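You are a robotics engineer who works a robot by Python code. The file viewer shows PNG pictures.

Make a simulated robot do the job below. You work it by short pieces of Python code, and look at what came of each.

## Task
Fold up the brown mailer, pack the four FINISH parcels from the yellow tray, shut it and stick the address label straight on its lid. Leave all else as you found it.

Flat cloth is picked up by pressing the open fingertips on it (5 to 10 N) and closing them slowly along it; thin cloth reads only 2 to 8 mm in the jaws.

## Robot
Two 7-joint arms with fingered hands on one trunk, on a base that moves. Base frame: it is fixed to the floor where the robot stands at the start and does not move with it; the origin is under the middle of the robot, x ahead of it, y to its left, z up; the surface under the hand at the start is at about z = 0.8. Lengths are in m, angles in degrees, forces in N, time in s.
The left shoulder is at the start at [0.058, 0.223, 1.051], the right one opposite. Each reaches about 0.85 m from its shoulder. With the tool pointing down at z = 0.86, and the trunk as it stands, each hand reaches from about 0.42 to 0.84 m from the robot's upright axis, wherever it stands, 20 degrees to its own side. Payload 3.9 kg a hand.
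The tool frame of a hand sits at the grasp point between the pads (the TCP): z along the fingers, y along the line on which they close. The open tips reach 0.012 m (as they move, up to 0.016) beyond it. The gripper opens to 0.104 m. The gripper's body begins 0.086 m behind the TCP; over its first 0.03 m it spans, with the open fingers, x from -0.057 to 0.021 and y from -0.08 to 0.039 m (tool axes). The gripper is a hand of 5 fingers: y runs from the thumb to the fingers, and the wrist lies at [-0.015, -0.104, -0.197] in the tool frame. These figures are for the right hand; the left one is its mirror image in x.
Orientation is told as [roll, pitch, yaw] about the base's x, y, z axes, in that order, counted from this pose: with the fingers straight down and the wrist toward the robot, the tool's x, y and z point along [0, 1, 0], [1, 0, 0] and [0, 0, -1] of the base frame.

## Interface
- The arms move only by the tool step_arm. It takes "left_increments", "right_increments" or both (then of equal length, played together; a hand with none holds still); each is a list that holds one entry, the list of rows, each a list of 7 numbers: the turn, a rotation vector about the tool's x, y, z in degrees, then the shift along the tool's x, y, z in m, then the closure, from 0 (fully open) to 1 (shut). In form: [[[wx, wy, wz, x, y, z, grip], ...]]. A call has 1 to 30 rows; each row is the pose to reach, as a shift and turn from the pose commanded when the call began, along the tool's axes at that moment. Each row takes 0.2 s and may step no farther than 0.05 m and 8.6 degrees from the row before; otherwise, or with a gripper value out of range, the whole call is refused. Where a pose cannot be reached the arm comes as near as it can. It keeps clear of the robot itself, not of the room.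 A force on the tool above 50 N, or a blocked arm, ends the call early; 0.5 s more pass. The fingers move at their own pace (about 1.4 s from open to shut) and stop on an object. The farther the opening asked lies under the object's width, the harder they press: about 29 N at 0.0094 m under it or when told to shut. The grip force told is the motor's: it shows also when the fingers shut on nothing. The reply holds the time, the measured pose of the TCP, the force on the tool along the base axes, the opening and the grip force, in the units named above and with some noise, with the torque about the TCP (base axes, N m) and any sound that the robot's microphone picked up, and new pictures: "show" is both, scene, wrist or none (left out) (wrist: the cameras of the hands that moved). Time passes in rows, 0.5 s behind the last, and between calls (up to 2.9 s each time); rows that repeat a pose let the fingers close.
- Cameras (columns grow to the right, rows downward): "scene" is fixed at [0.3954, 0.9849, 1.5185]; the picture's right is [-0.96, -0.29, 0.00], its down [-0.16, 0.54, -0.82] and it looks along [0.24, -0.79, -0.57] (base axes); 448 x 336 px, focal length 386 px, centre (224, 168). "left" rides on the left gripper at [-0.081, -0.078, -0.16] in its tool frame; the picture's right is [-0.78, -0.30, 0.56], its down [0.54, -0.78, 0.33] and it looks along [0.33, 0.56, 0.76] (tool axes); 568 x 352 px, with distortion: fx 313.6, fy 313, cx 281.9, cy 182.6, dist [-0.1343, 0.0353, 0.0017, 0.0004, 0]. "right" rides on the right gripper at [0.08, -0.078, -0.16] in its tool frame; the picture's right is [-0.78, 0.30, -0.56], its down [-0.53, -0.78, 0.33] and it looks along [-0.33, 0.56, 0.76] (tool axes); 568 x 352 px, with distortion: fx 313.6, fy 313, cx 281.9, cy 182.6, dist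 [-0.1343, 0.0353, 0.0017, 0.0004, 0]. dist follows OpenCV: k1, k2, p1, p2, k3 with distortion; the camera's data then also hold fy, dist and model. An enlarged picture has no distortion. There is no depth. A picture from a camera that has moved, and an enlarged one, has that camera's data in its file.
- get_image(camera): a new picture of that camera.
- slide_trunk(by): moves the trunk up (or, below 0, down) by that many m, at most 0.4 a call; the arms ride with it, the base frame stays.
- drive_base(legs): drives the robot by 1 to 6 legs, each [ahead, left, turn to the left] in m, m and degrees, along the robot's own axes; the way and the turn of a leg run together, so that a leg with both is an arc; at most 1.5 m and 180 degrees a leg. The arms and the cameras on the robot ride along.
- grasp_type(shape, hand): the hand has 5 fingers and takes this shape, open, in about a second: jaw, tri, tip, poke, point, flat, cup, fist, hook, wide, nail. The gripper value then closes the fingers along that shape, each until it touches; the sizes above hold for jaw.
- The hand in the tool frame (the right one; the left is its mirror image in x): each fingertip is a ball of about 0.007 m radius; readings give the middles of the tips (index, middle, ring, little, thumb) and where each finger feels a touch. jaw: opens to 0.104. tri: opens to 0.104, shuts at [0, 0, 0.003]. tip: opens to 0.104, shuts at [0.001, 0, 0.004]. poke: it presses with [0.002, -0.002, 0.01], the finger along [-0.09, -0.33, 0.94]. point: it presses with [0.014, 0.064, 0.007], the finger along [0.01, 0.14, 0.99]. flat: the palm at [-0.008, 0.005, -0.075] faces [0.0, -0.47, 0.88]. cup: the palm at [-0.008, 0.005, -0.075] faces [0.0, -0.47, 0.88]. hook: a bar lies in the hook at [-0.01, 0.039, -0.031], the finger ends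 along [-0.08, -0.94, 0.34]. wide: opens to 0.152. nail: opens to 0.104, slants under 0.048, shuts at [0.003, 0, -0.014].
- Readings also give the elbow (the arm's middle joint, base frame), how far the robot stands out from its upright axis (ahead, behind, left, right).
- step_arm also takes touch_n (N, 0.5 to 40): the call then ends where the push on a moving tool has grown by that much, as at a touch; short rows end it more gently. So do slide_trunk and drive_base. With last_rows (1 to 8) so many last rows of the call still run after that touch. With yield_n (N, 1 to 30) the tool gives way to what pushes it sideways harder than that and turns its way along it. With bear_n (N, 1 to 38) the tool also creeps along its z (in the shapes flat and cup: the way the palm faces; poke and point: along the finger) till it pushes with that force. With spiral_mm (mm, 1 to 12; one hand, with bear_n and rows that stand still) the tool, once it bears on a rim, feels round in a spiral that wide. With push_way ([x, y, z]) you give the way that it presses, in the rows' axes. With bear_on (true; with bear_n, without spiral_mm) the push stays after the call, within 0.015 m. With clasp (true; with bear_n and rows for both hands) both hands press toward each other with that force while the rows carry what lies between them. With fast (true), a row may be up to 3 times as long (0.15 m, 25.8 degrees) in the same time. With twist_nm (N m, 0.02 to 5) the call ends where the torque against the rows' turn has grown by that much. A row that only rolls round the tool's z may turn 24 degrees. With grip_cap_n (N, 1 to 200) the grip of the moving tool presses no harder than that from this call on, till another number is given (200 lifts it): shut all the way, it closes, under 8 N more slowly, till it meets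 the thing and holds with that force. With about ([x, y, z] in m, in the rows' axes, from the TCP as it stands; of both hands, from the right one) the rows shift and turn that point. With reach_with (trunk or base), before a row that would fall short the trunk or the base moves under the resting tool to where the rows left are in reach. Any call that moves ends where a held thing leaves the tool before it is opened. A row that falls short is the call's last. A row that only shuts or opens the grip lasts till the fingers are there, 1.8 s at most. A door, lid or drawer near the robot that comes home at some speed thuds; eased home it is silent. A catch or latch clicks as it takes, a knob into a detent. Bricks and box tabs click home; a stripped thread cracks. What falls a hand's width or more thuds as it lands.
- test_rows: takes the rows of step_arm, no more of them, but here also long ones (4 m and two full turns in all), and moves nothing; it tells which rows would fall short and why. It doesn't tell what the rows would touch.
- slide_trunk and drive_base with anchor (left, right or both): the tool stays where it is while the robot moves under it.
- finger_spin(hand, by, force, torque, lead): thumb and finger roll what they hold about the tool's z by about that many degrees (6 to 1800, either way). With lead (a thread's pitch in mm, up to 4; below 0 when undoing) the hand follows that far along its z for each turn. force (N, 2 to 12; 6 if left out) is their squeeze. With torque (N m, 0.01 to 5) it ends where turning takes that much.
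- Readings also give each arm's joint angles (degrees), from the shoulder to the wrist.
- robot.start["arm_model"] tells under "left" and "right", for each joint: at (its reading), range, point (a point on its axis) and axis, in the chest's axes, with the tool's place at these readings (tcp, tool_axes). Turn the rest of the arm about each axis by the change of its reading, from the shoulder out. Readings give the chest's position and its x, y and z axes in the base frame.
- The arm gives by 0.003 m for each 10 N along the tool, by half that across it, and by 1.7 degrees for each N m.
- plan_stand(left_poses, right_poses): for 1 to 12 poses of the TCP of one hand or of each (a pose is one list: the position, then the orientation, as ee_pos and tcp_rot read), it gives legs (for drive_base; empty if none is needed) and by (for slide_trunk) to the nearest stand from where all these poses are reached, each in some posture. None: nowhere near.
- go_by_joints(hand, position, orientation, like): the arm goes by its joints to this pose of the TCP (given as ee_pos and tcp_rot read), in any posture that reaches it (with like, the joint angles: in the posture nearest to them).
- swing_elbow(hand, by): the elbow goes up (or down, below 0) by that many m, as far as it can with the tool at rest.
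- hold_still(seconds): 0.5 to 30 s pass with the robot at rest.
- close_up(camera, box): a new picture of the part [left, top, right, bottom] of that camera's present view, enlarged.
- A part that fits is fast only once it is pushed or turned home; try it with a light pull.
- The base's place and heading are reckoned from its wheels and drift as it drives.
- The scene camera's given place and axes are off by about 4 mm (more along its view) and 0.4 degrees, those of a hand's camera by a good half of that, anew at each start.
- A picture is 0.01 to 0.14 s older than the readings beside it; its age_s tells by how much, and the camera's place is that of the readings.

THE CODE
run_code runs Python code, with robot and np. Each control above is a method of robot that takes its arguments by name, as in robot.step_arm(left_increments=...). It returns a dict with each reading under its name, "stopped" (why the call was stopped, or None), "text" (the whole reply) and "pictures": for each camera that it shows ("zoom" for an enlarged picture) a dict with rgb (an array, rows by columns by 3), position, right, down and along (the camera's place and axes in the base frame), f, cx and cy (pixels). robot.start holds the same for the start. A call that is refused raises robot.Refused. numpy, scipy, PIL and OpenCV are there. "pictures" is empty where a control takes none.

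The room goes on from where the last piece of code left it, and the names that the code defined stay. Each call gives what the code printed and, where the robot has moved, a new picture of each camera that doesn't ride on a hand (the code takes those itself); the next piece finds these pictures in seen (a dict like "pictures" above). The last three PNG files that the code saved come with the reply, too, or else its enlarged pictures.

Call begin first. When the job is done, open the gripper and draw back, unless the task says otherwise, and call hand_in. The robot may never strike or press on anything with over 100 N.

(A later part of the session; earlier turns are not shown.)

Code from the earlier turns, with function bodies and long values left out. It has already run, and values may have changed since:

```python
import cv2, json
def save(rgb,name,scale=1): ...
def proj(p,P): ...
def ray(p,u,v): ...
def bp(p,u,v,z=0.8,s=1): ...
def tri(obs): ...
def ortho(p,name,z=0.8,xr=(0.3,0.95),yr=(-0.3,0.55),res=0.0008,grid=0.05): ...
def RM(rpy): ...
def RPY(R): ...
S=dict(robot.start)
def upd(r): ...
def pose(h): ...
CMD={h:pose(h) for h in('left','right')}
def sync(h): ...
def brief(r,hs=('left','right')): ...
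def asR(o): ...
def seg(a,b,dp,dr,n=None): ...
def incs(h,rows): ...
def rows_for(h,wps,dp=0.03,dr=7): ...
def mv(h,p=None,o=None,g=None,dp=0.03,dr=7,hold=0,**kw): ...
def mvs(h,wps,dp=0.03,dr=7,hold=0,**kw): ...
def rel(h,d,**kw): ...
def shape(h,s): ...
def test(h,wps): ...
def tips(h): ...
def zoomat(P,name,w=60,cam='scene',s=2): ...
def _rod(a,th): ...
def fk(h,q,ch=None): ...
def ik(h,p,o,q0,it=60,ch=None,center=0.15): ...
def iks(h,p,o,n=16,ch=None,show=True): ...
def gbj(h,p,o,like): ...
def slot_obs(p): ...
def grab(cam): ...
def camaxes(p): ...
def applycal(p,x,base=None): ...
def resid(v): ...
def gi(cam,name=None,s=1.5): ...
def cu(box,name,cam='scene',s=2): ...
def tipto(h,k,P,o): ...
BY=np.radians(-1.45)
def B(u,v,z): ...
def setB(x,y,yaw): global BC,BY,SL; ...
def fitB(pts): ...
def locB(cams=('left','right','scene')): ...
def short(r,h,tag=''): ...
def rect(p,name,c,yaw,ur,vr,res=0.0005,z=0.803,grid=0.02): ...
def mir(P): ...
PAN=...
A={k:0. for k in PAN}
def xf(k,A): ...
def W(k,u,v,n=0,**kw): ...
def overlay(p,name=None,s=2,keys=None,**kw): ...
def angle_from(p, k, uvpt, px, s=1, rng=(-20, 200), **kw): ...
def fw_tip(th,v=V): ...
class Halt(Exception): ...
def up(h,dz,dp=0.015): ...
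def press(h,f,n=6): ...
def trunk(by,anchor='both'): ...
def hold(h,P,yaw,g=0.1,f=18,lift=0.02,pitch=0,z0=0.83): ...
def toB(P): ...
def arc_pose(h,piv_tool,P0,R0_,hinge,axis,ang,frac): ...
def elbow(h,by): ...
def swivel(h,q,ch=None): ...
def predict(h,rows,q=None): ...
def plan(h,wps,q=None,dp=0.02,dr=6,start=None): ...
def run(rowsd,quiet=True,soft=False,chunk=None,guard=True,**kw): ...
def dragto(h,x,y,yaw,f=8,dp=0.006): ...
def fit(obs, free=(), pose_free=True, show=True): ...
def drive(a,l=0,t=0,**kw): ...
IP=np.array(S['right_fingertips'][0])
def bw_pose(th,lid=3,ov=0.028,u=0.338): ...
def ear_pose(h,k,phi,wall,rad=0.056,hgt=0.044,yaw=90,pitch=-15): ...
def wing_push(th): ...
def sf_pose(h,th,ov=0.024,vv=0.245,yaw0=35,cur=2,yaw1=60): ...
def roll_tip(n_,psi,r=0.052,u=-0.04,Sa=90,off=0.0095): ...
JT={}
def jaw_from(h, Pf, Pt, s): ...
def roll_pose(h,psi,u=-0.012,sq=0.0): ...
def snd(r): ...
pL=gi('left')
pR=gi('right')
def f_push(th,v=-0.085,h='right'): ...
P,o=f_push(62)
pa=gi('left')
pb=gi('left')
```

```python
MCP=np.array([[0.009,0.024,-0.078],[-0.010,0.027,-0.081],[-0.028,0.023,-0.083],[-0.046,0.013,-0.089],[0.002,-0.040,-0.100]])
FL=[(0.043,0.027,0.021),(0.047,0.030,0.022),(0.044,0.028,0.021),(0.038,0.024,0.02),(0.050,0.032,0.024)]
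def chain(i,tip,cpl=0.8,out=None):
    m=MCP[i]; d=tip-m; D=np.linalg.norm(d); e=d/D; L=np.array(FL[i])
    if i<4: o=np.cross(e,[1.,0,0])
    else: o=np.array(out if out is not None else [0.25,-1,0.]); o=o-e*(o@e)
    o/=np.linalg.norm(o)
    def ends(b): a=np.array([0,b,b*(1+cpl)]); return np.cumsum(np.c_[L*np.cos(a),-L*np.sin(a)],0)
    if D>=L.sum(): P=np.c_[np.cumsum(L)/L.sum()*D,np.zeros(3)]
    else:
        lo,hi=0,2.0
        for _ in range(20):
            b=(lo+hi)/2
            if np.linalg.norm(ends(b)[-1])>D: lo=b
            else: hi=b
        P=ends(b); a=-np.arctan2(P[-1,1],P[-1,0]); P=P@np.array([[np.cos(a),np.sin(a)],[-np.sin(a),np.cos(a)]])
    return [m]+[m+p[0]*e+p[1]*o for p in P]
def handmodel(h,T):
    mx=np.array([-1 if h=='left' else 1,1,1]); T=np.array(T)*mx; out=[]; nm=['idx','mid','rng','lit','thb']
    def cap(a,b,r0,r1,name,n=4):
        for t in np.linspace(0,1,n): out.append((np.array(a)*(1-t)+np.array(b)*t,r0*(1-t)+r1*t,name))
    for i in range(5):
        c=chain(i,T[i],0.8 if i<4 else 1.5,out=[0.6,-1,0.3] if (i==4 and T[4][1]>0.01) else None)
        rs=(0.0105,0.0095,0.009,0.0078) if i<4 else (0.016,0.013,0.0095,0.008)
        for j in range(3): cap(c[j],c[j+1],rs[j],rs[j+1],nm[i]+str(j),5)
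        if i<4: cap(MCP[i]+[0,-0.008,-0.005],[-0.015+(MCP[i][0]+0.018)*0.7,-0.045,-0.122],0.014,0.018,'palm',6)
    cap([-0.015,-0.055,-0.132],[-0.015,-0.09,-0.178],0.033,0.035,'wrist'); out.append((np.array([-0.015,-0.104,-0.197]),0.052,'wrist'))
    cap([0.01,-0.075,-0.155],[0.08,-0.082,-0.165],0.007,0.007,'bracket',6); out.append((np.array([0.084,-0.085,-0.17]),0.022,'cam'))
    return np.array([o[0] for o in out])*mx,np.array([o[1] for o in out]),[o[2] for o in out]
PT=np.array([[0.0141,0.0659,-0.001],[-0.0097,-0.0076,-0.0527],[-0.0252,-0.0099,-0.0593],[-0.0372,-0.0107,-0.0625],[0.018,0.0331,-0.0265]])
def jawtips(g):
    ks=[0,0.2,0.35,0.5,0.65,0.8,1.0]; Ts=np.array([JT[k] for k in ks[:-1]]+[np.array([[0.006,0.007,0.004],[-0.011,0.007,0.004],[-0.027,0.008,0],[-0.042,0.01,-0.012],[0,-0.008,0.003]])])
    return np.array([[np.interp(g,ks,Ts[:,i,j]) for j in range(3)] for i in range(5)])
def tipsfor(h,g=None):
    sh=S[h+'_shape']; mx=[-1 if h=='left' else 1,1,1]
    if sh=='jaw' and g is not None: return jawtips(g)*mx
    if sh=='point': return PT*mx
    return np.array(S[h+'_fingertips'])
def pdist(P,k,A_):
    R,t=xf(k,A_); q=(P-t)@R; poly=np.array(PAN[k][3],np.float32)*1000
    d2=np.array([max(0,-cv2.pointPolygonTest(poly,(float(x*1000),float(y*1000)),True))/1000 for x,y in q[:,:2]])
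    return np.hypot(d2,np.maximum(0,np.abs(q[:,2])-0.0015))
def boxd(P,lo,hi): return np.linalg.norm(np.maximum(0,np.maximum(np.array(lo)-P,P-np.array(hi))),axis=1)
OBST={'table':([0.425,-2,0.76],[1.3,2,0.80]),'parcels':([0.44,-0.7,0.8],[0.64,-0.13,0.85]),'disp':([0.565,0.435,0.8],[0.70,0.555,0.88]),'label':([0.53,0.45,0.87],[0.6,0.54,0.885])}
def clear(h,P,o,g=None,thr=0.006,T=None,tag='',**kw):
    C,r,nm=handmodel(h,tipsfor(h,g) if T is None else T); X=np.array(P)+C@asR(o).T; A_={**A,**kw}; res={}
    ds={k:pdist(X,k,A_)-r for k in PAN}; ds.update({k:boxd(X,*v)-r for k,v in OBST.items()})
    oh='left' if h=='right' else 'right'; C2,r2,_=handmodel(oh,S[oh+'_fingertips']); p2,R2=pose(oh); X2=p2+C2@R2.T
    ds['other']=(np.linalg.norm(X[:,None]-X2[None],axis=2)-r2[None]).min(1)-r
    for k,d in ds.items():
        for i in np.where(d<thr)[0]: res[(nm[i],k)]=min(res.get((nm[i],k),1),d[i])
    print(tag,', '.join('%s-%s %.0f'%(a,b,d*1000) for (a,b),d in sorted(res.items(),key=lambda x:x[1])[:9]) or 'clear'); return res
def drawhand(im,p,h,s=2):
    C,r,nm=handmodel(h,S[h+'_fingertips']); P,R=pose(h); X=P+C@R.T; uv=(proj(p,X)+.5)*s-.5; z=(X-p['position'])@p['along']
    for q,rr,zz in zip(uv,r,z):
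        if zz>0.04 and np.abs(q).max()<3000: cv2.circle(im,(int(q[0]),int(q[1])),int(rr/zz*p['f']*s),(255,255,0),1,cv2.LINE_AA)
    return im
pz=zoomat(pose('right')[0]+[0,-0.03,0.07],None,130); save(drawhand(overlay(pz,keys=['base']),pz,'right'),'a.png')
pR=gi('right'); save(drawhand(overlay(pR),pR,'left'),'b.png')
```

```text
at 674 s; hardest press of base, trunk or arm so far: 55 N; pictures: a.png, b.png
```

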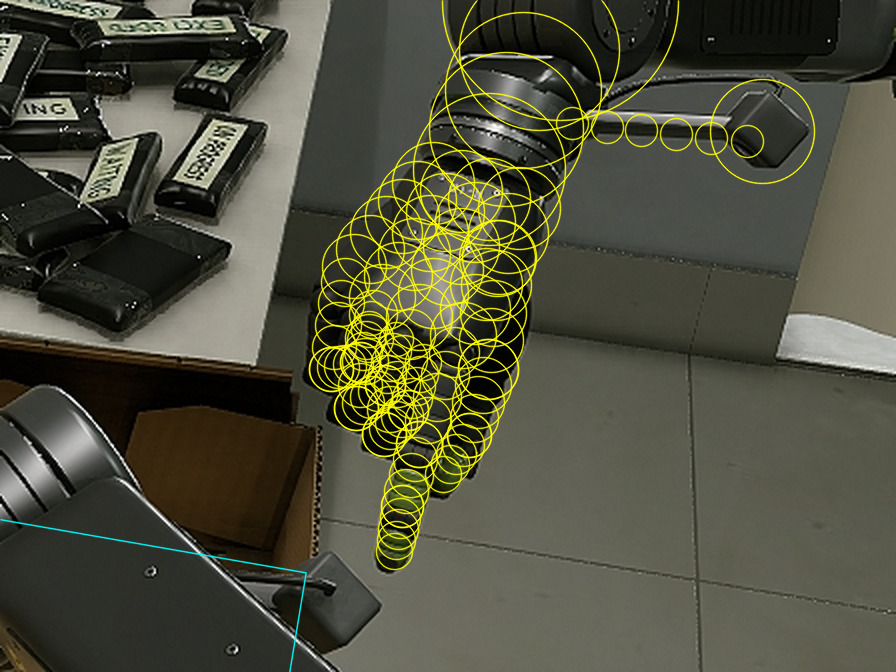

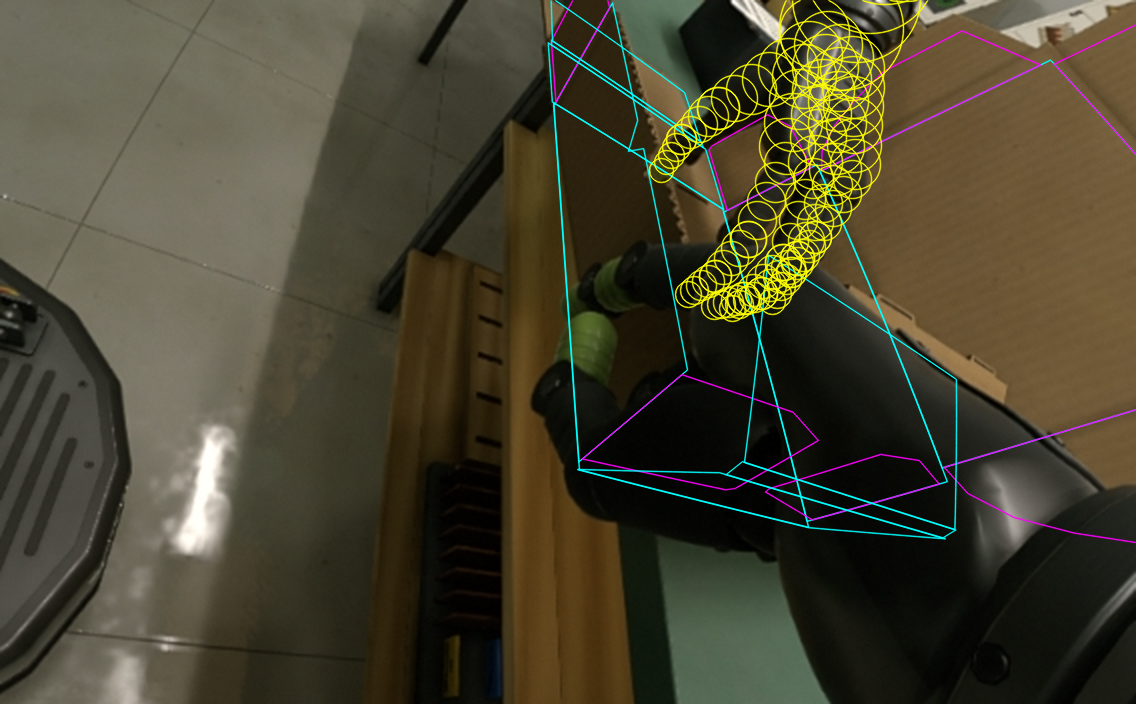

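```python
mv('right',CMD['right'][0]+[-0.005,-0.01,0.13],dp=0.02)
mv('right',[0.42,-0.07,0.99],[0,-12,72])
setB(0.471,0.139,4.5)
pL=gi('left'); pR=gi('right'); overlay(pR,'a.png'); overlay(pL,'b.png');
```

```text
at 678 s; hardest press of base, trunk or arm so far: 55 N; pictures: scene, a.png, b.png
```

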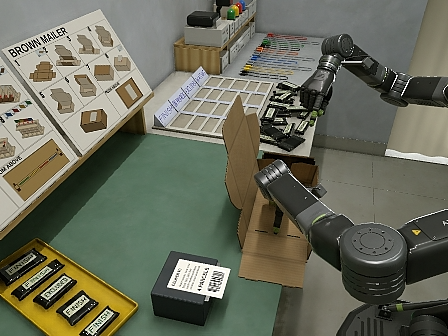

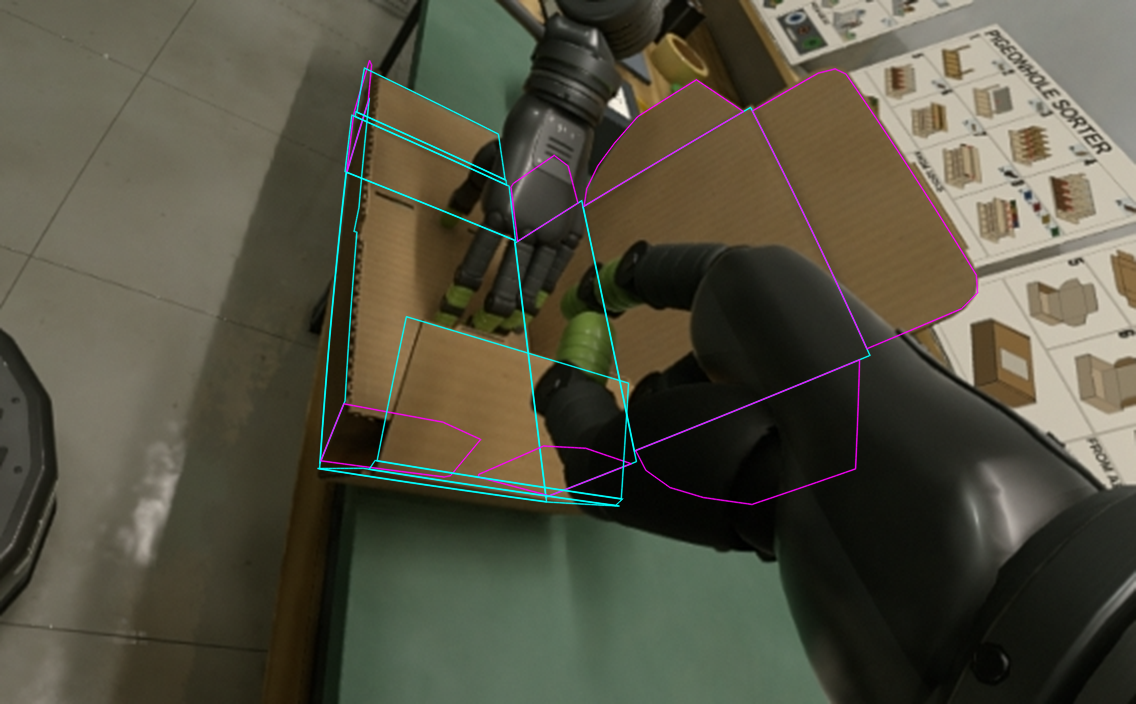

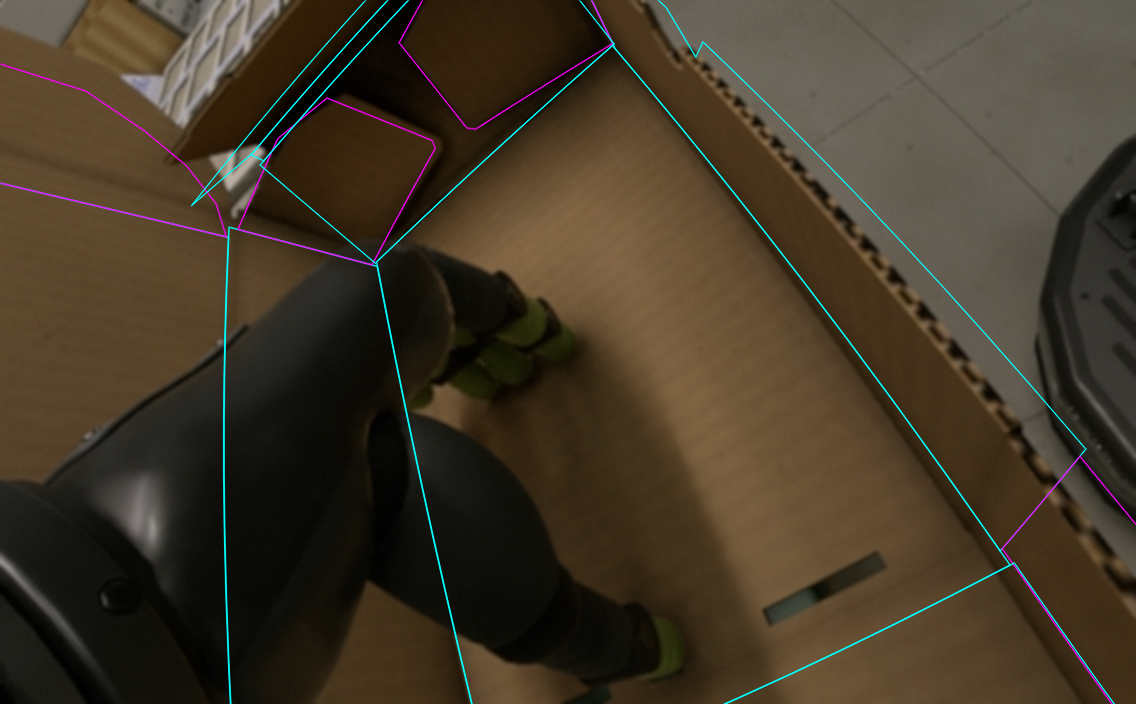

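```python
fit([(pL,2,'base',(-.042,.1166,.0015),(825,588)),(pL,2,'F',(-.152,.01),(690,50)),(pL,2,'F',((-.152,.02),(-.152,.12)),(1010,415)),(pL,2,'base',(-.0775,-.119,.0015),(603,50)),
(pR,2,'base',(-.042,.1166,.0015),(395,200)),(pR,2,'base',(-.08,-.125,-.001),(320,476)),(pR,2,'base',(.08,-.125,-.001),(548,513)),(pR,2,'F',(-.152,-.12),(350,412)),(pR,2,'lid',(.153,.1125),(586,205)),(pR,2,'wL',(.279,.176),(696,82)),(pR,2,'T',(.371,-.103),(976,292))],free=('F','K','lid'))
overlay(pR,'a.png')
def f_thumb(th,v=-0.075,h='right'):
    oo=[0,-30,(8 if h=='right' else -8)+np.degrees(BY)]; T=jawtips(0.0)*[1 if h=='right' else -1,1,1]
    return tipto(h,T[4],W('F',-0.079-0.058,v,-0.0095,F=th),oo),oo
for th in (65,92): clear('right',*f_thumb(th),T=jawtips(0),F=max(th,A['F']),tag=th)
plan('right',[(f_thumb(65)[0]+[0,0,0.06],f_thumb(65)[1]),f_thumb(65),f_thumb(95)])
for th in (70,92): clear('right',*bw_pose(th),K=max(th,A['K']),tag=th)
plan('right',[(bw_pose(70)[0]+[0,-0.06,0.0],bw_pose(70)[1]),bw_pose(70),bw_pose(95)]);
```

```text
fit B [0.4739 0.1347] 4.22 {'F': np.float64(80.7), 'K': np.float64(77.4), 'lid': np.float64(-3.3)} res mm [3.6 2.6 0.6 1.  1.4 1.5 1.8 1.5 4.3 2.4 3.6]
65 rng2-IR -0, mid2-IR 6
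92 thb2-F 0
plan right err 0.0000 margin 3 at 9/16 [45, 37, -46, 141, 13, -84, 49] elbow zmin 0.877 wrist zmin 1.000 end q [39, 33, -52, 132, -3, -78, 53] elbow [ 0.17 -0.25  0.88]
70 clear
92 idx1-T -2, idx2-T -1, idx0-T 4
plan right err 0.0546 margin 1 at 10/22 [95, 15, -40, 3, 104, -99, -92] elbow zmin 0.998 wrist zmin 1.115 end q [77, 24, -32, 50, 109, -96, -68] elbow [ 0.3  -0.21  1.03]
at 678 s; hardest press of base, trunk or arm so far: 55 N; pictures: a.png
```

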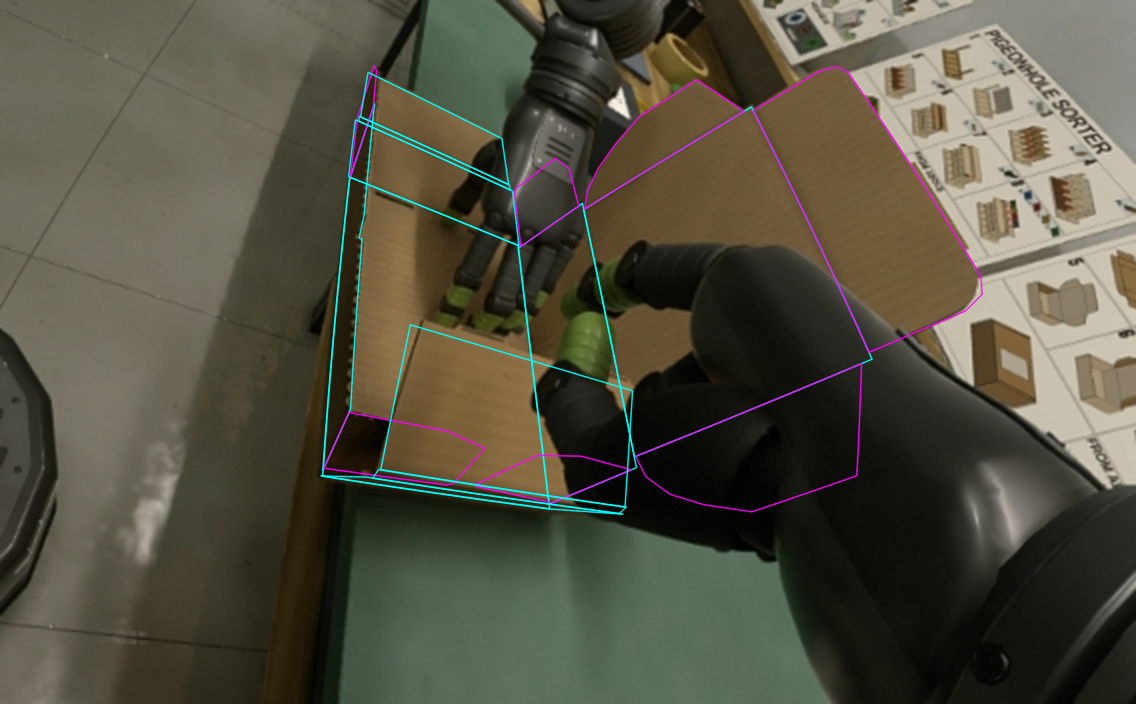

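```python
def f_thumb(th,v=-0.06,h='right',yaw=18,pitch=-33,g=0.3):
    s=1 if h=='right' else -1
    oo=[0,pitch,s*yaw+np.degrees(BY)]; T=jawtips(g)*[s,1,1]
    return tipto(h,T[4],W('F',-0.079-0.058,v*s,-0.0095,F=th),oo),oo,g
for v,yaw,pitch,g in ((-0.06,18,-33,0.3),(-0.07,25,-30,0.45),(-0.075,25,-30,0.55)):
    for th in (65,92): clear('right',*f_thumb(th,v,'right',yaw,pitch,g)[:2],T=jawtips(g),F=max(th,A['F']),tag=(v,yaw,th))
    w=[f_thumb(t,v,'right',yaw,pitch,g) for t in (65,95)]
    plan('right',[(w[0][0]+[0,0,0.06],w[0][1])]+w)
```

```text
(-0.06, 18, 65) lit2-IR -0
(-0.06, 18, 92) thb2-F -0
plan right err 0.0000 margin 2 at 8/14 [36, 33, -45, 142, 5, -78, 44] elbow zmin 0.859 wrist zmin 0.985 end q [31, 34, -47, 134, 0, -66, 44] elbow [ 0.14 -0.25  0.86]
(-0.07, 25, 65) lit2-IR -8, lit1-IR 6
(-0.07, 25, 92) lit2-IR -1, thb2-F 0
plan right err 0.0000 margin 2 at 7/13 [36, 39, -41, 142, 18, -71, 39] elbow zmin 0.875 wrist zmin 0.990 end q [32, 39, -44, 133, 13, -60, 38] elbow [ 0.13 -0.28  0.88]
(-0.075, 25, 65) lit2-IR -8, rng2-IR -2, rng1-IR -1
(-0.075, 25, 92) lit2-IR -2, rng2-IR -2, thb2-F -0, rng1-IR 4
plan right err 0.0000 margin 1 at 7/13 [34, 40, -40, 143, 18, -70, 39] elbow zmin 0.876 wrist zmin 0.987 end q [30, 40, -43, 134, 13, -59, 37] elbow [ 0.13 -0.28  0.88]
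at 678 s; hardest press of base, trunk or arm so far: 55 N; pictures: none, as the robot has not moved
```

```python
shape('right','jaw')
drive(-0.05,anchor='left'); press('left',22,4)
kw=dict(v=-0.042,yaw=10,pitch=-33,g=0.4)
for th in (65,80,95): c=clear('right',*f_thumb(th,**kw)[:2],T=jawtips(0.4),F=max(th,A['F']),tag=th)
w=f_thumb(65,**kw); plan('right',[(w[0]+[0,0,0.07],w[1]),w,f_thumb(95,**kw)])
mvs('right',[(w[0]+[0,0,0.07],w[1],0.4)],dp=0.02)
r=mv('right',*w,dp=0.008,touch_n=2.5); short(r,'right')
if not r['stopped']:
  for th in (80,88,93,97,101):
    r=mv('right',*f_thumb(th,**kw),dp=0.004,hold=3); short(r,'right',th)
    if np.linalg.norm(r['right_mean force'])>3: break
  pa=gi('left'); overlay(pa,'a.png',F=90)
  for th in (88,80,68):
    r=mv('right',*f_thumb(th,**kw),dp=0.004,hold=2); short(r,'right',th)
  pb=gi('left'); overlay(pb,'b.png',F=90);
```

```text
drive None [-0.0807, 0.1462, -0.2] [0.2533, 0.4937, 1.0473] [0.1216, -0.3381, 0.997]
press l [0.4726, 0.1905, 0.8134] F [1.75, -0.48, 21.82] [[-0.0058, 0.0517, 0.0103], [0.0097, 0.0559, 0.0119], None, None, [-0.0052, -0.0597, 0.0092]]  
65 lit2-IR 3
80 thb2-F 1, lit2-IR 6
95 thb2-F 0
plan right err 0.0000 margin 9 at 8/17 [45, 37, -43, 135, 20, -75, 41] elbow zmin 0.861 wrist zmin 0.983 end q [38, 27, -52, 125, -7, -71, 51] elbow [ 0.13 -0.22  0.87]
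 r [0.3956, 0.093, 0.8739] F [-0.1, -0.3, -0.3] None  
80 r [0.4084, 0.0932, 0.8811] F [-0.23, -0.29, 0.2] None  
88 r [0.416, 0.0952, 0.8836] F [-0.96, 0.14, -0.55] [None, None, None, None, [-0.0005, -0.034, 0.0067]]  
93 r [0.4208, 0.0943, 0.8862] F [-2.54, -0.07, 0.15] [None, None, None, None, [-0.0014, -0.0348, 0.0057]]  
97 r [0.4228, 0.095, 0.8857] F [-6.63, -0.44, 0.17] [None, None, None, None, [-0.001, -0.0372, 0.0061]]  
88 r [0.4159, 0.0937, 0.8847] F [-2.22, -0.16, -0.64] [None, None, None, None, [-0.0022, -0.0289, 0.0068]]  
80 r [0.4095, 0.0942, 0.8811] F [-0.57, 0.37, -0.27] None  
68 r [0.3981, 0.0928, 0.8759] F [0.0, 0.29, 0.03] None
at 698 s; hardest press of base, trunk or arm so far: 55 N; pictures: scene, a.png, b.png
```

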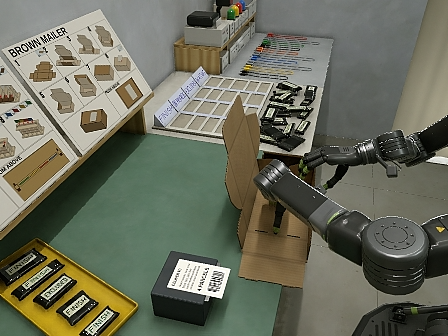

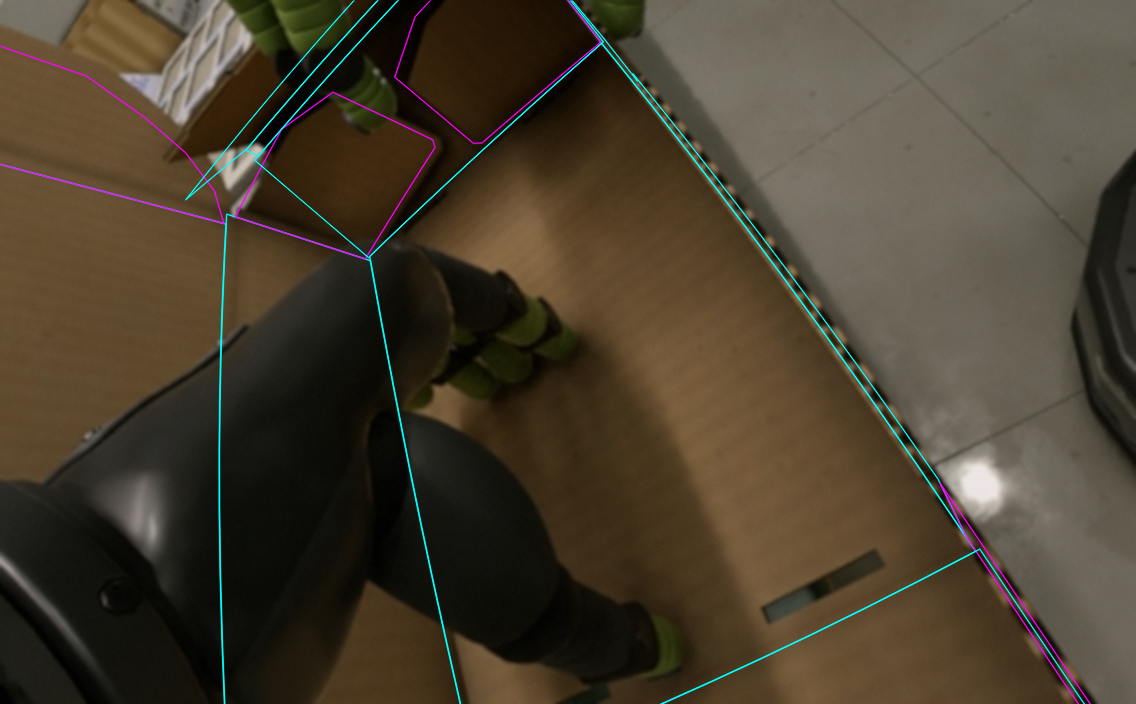

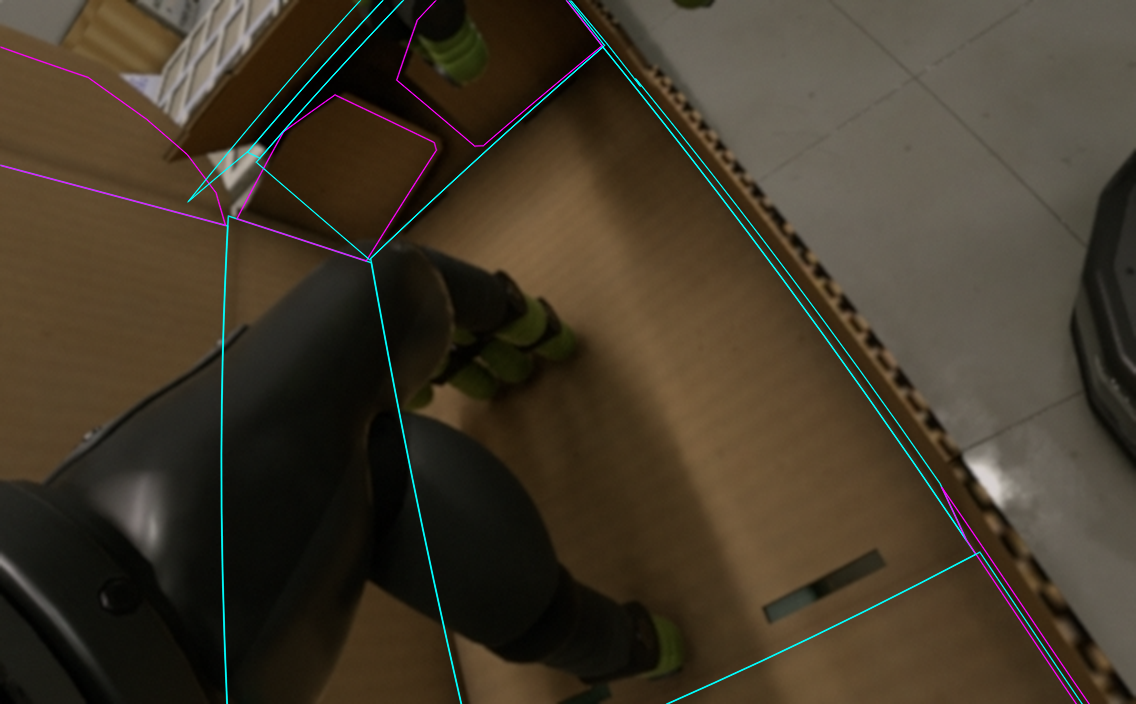

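```python
A['F']=85
up('right',0.08)
mv('right',[0.42,-0.08,1.03],[0,-20,70],0)
shape('right','point')
drive(0.12,anchor='both'); press('left',22,4)
P,o=bw_pose(68,lid=-3)
plan('right',[(P+[-0.05,-0.11,0.02],o),(P+[0,-0.09,0.0],o),(P,o),bw_pose(96)])
for f in (0,0.5,1): clear('right',CMD['right'][0]*(1-f)+f*(P+[-0.05,-0.11,0.02]),o)
clear('right',P+[0,-0.09,0],o); clear('right',P,o)
mvs('right',[(P+[-0.05,-0.11,0.02],o),(P+[0,-0.09,0.0],o)],dp=0.02)
r=mv('right',P,o,dp=0.008,touch_n=2.5)
for th in (78,86,91,95,98):
    r=mv('right',*bw_pose(th,lid=0),dp=0.006,hold=3); short(r,'right',th)
    if np.linalg.norm(r['right_mean force'])>1.5: break
pa=gi('left'); overlay(pa,'a.png',K=90,lid=3)
for th in (88,80,74):
    r=mv('right',*bw_pose(th,lid=0),dp=0.005,hold=2); short(r,'right',th)
pb=gi('left'); overlay(pb,'b.png',K=88,lid=0); pz=zoomat(B(0.03,-0.1,0.9),None,130); overlay(pz,'c.png',K=88,lid=0);
```

```text
drive None [0.046, 0.1419, -0.2] [0.3411, 0.5603, 1.0567] [0.1663, -0.3849, 1.0234]
press l [0.4745, 0.1879, 0.8119] F [1.33, -0.71, 22.48] [[-0.0062, 0.0517, 0.009], [0.0089, 0.0552, 0.0111], None, None, [-0.0043, -0.0599, 0.0092]]  
plan right err 0.0133 margin 6 at 15/26 [91, 16, -36, 8, 103, -99, -92] elbow zmin 0.988 wrist zmin 1.101 end q [65, 35, -31, 78, 115, -89, -56] elbow [ 0.32 -0.26  0.99]
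 clear
 clear
 clear
 clear
 clear
GUARD right err 0.0133 margin 13 elbow z 1.027 [  89.   23.  -38.   15.  108. -102.  -89.]
Traceback (most recent call last):
  File "code89", line 11, in <module>
    mvs('right',[(P+[-0.05,-0.11,0.02],o),(P+[0,-0.09,0.0],o)],dp=0.02)
    ~~~^^^^^^^^^^^^^^^^^^^^^^^^^^^^^^^^^^^^^^^^^^^^^^^^^^^^^^^^^^^^^^^^
  File "code6", line 50, in mvs
    return run({h:rows},**kw)
  File "code45", line 26, in run
    i=int(np.argmin([x[2] for x in o])); print('GUARD',h,'err %.4f margin %.0f elbow z %.3f'%(e,m,ez),o[i][0].round()); raise Halt()
                                                                                                                        ^^^^^^^^^^^^
Halt
at 709 s; hardest press of base, trunk or arm so far: 55 N; pictures: scene
```

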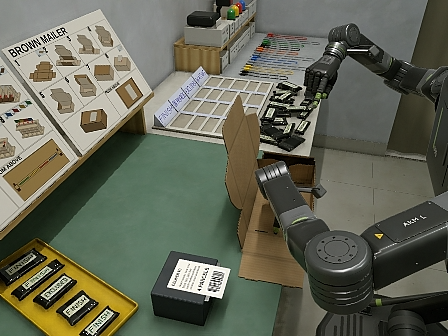

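```python
drive(0.04,anchor='left'); press('left',22,4)
mvs('right',[(P+[-0.05,-0.09,0.02],o),(P+[0,-0.07,0.0],o)],dp=0.02)
r=mv('right',P,o,dp=0.008,touch_n=2.5)
for th in (78,86,91,95,98):
    r=mv('right',*bw_pose(th,lid=0),dp=0.006,hold=3); short(r,'right',th)
    if np.linalg.norm(r['right_mean force'])>1.5: break
pa=gi('left'); overlay(pa,'a.png',K=90,lid=3)
for th in (88,80,74):
    r=mv('right',*bw_pose(th,lid=0),dp=0.005,hold=2); short(r,'right',th)
pb=gi('left'); overlay(pb,'b.png',K=88,lid=0); pz=zoomat(B(0.03,-0.1,0.9),None,130); overlay(pz,'c.png',K=88,lid=0);
```

```text
drive None [0.0867, 0.1402, -0.3] [0.3682, 0.5752, 1.0522] [0.206, -0.382, 1.0265]
press l [0.4761, 0.1882, 0.8131] F [1.58, -1.21, 21.8] [[-0.007, 0.0512, 0.009], [0.0093, 0.0548, 0.01], None, None, [-0.005, -0.0603, 0.0093]]  
78 r [0.636, 0.002, 1.0046] F [0.17, 0.02, -0.14] None  
86 r [0.602, -0.0002, 1.0121] F [-0.26, 0.02, 0.18] None  
91 r [0.5806, -0.0009, 1.0139] F [0.74, -0.04, -0.3] [[0.0212, 0.0633, -0.0191], None, None, None, None]  
95 r [0.5641, -0.0007, 1.0153] F [0.79, 0.12, 0.18] [[0.0194, 0.0614, 0.0014], None, None, None, None]  
98 r [0.5535, -0.002, 1.0145] F [2.41, -0.26, -0.89] [[0.0176, 0.061, 0.001], None, None, None, None]  
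88 r [0.5934, -0.0004, 1.0129] F [0.28, 0.14, 0.38] None  
80 r [0.6273, 0.0008, 1.006] F [0.06, 0.11, -0.12] None  
74 r [0.652, 0.0008, 0.9965] F [-0.31, -0.15, -0.49] None
at 736 s; hardest press of base, trunk or arm so far: 55 N; pictures: scene, a.png, b.png, c.png
```

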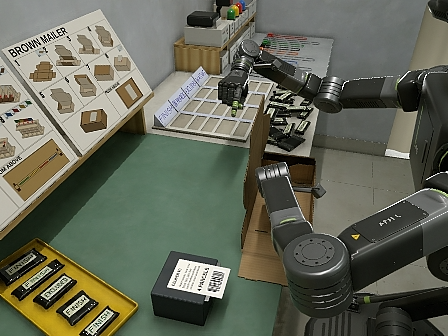

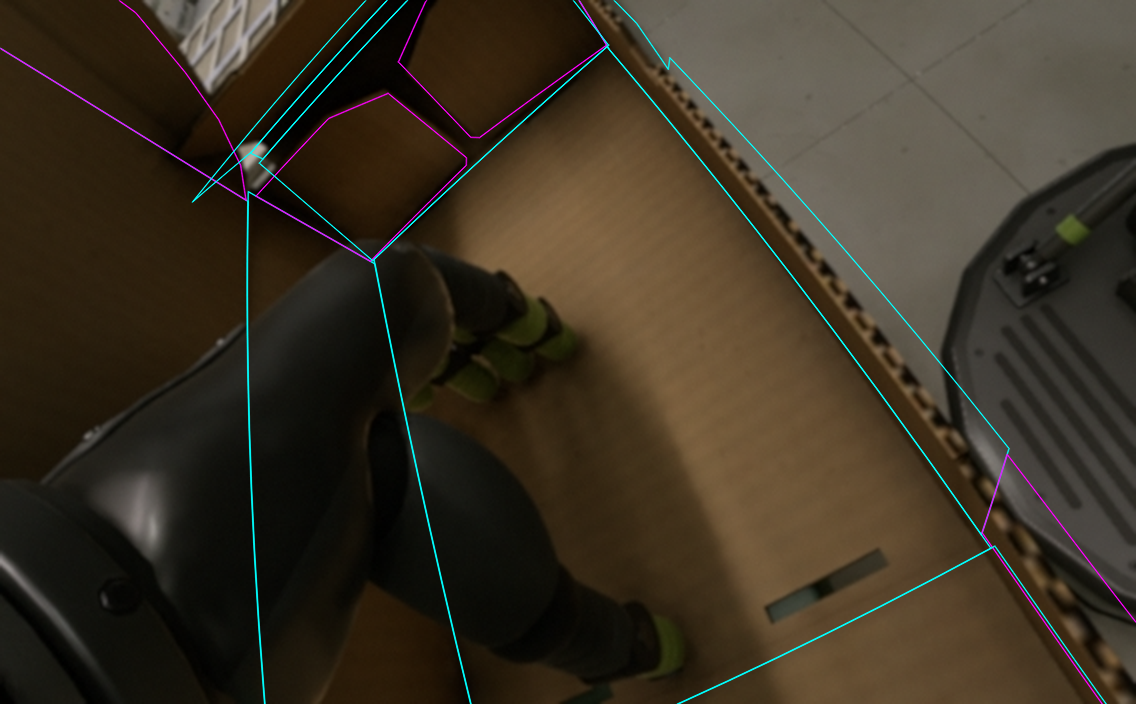

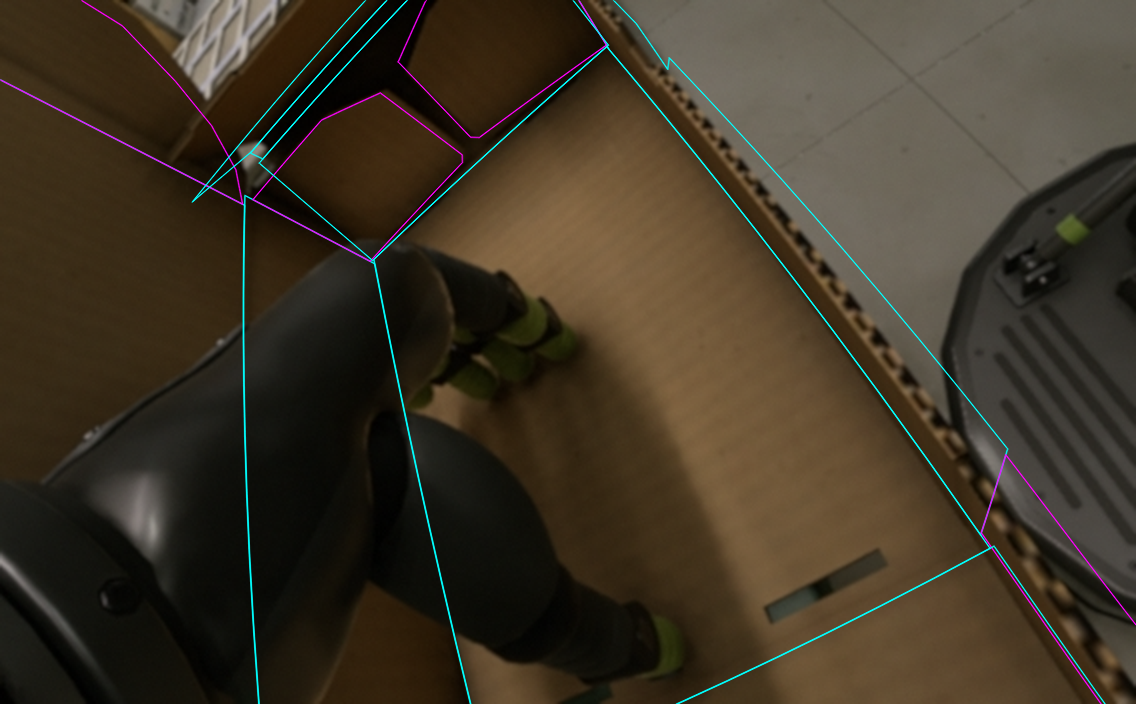

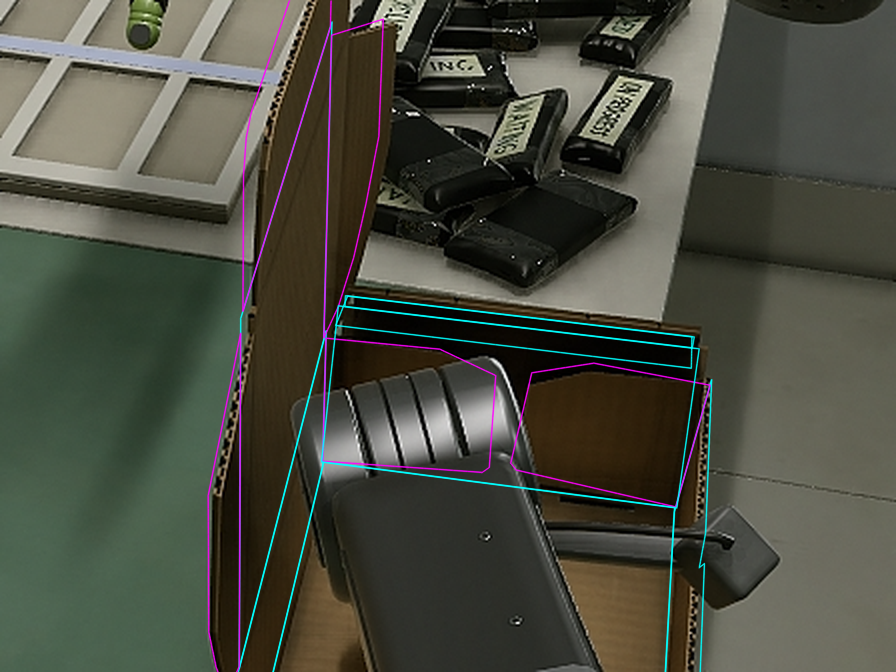

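```python
A.update(K=88,lid=0,F=87,wR=15)
P,o=CMD['right']
mvs('right',[(P+[0,-0.10,0.0],o),([0.52,-0.12,1.02],[0,-20,85])],dp=0.02)
mv('right',[0.45,-0.07,0.99],[0,-12,80]); print(S['right_elbow'],S['right_joint angles'])
shape('right','jaw'); mv('right',g=0.38,hold=3)
setB(0.4775,0.133,4.0)
pL=gi('left'); pR=gi('right'); overlay(pR,'a.png'); overlay(pL,'b.png');
```

```text
[0.2307, -0.3725, 1.0116] [46.2, 63.7, -19.3, 119.8, 112.5, -79.8, -33.3]
at 744 s; hardest press of base, trunk or arm so far: 55 N; pictures: scene, a.png, b.png
```

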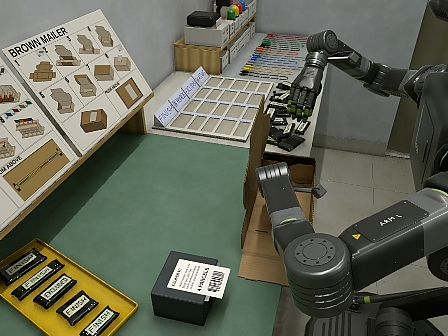

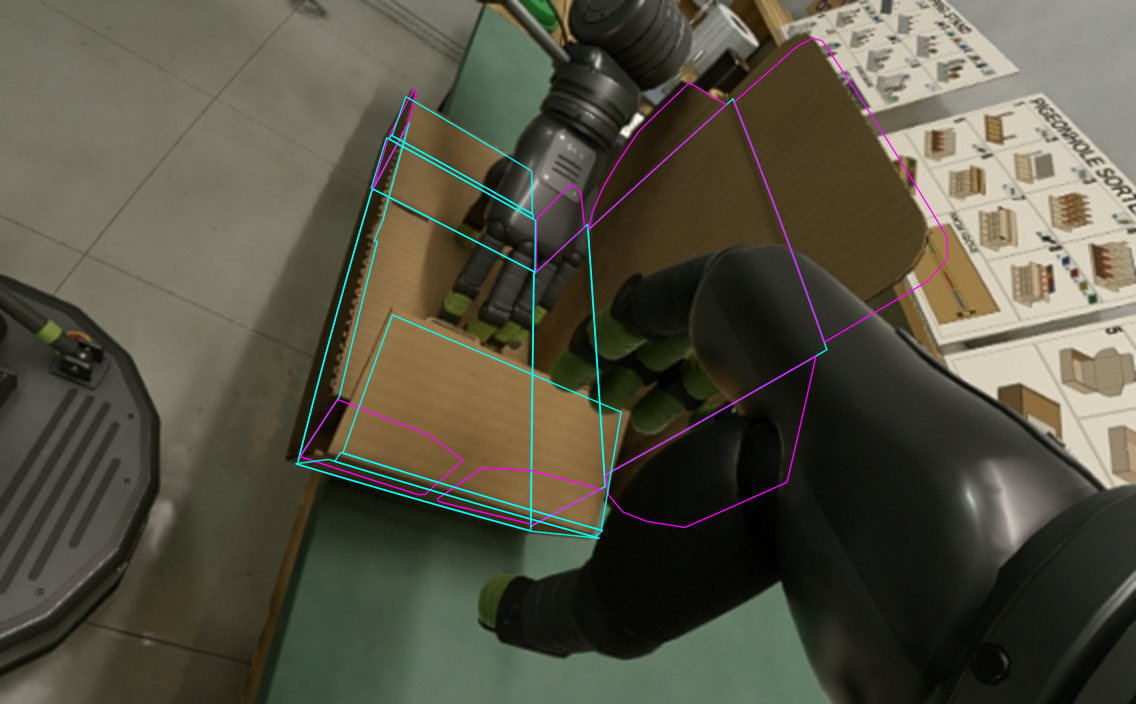

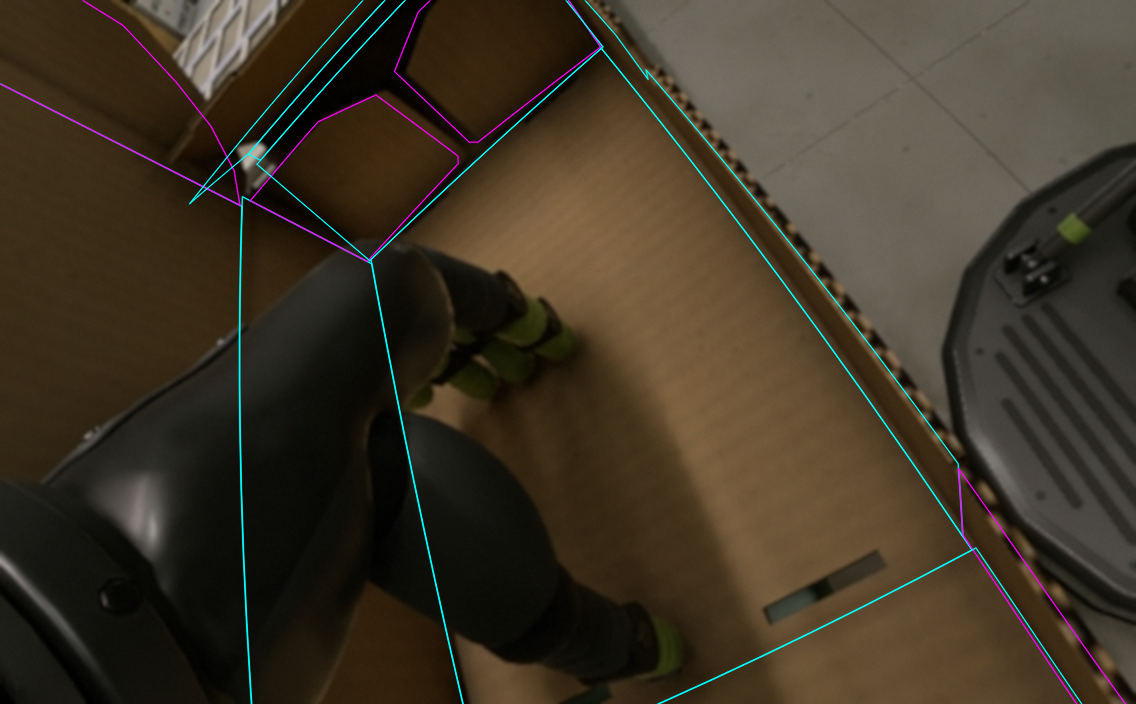

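```python
setB(0.4755,0.1335,4.0)
P,oo,g=roll_pose('right',25)
plan('right',[(P+[0,-0.02,0.015],oo,g)]+[roll_pose('right',a) for a in range(25,181,10)])
mv('right',P+[0,-0.02,0.015],oo,g,dp=0.012)
def rollseq(h,seq,lim=12,sq=-0.001):
    oh='left' if h=='right' else 'right'
    for psi in seq:
        r=mv(h,*roll_pose(h,psi,sq=sq),dp=0.005,dr=3,hold=2); short(r,h,psi); print('     hold',r[oh+'_mean force'],'op',S[h+'_opening'],S[h+'_grasp_force'],'Tq',r[h+'_torque'],snd(r))
        if np.linalg.norm(r[h+'_mean force'])>lim: break
    return psi
psi=rollseq('right',(25,45,60,70,85,100,110,120,130))
A.update(SR=89,PR=psi/2,IR=psi/2)
overlay(gi('right'),'a.png'); overlay(gi('left'),'b.png'); zoomat(B(0,-0.12,0.88),'c.png',110);
```

```text
plan right err 0.0000 margin 27 at 0/22 [43, 62, -19, 117, 115, -78, -40] elbow zmin 0.895 wrist zmin 0.992 end q [59, 43, -57, 113, 84, -82, -34] elbow [ 0.32 -0.3   0.97]
25 r [0.4755, -0.0335, 0.9111] F [-0.1, 0.2, -0.23] None  
     hold [1.09, -1.45, 22.44] op 0.0655 0.1 Tq [0.02, 0.02, -0.01] []
45 r [0.4725, 0.0029, 0.908] F [0.27, 0.3, 0.31] None  
     hold [0.74, -1.37, 21.7] op 0.0655 0.1 Tq [0.04, 0.0, -0.03] []
60 r [0.4716, 0.0185, 0.8985] F [-0.02, -0.79, -0.54] [None, None, None, None, [0.0, -0.0348, 0.0055]]  
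     hold [0.74, -1.82, 21.95] op 0.0627 0.0 Tq [-0.03, 0.03, 0.01] []
70 r [0.4716, 0.0258, 0.8894] F [-0.03, -0.9, 0.19] [None, None, None, None, [0.0002, -0.0344, 0.0071]]  
     hold [0.84, -1.39, 22.47] op 0.0628 0.1 Tq [0.02, 0.01, -0.02] []
85 r [0.4718, 0.0295, 0.8808] F [0.19, -1.28, 0.37] [None, [-0.0109, 0.0321, 0.0116], None, None, [-0.0004, -0.0288, 0.0052]]  
     hold [0.58, -1.62, 22.05] op 0.0528 0.8 Tq [0.02, 0.0, -0.01] []
100 r [0.4715, 0.0314, 0.872] F [0.16, -0.09, 0.36] [None, [-0.0081, 0.0377, 0.0123], None, None, None]  
     hold [0.3, -1.63, 21.86] op 0.0586 0.0 Tq [0.01, 0.0, 0.05] []
110 r [0.4707, 0.0307, 0.8671] F [0.1, -0.41, 0.92] [None, [-0.0086, 0.035, 0.0118], None, None, None]  
     hold [0.52, -2.18, 21.94] op 0.056 0.0 Tq [0.05, 0.03, -0.05] []
120 r [0.4719, 0.0316, 0.8605] F [-0.19, -0.31, 0.79] [None, [-0.0087, 0.0335, 0.0121], None, None, None]  
     hold [0.5, -1.8, 22.08] op 0.0524 0.1 Tq [0.01, -0.03, -0.03] []
130 r [0.4705, 0.0286, 0.8559] F [-0.1, -1.4, 1.68] [[0.0062, 0.0245, 0.0095], [-0.0095, 0.0287, 0.0122], None, None, [0.0002, -0.0228, 0.0034]]  
     hold [0.9, -1.23, 22.23] op 0.0445 1.4 Tq [0.01, -0.01, -0.04] []
at 759 s; hardest press of base, trunk or arm so far: 55 N; pictures: scene, a.png, b.png, c.png
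```

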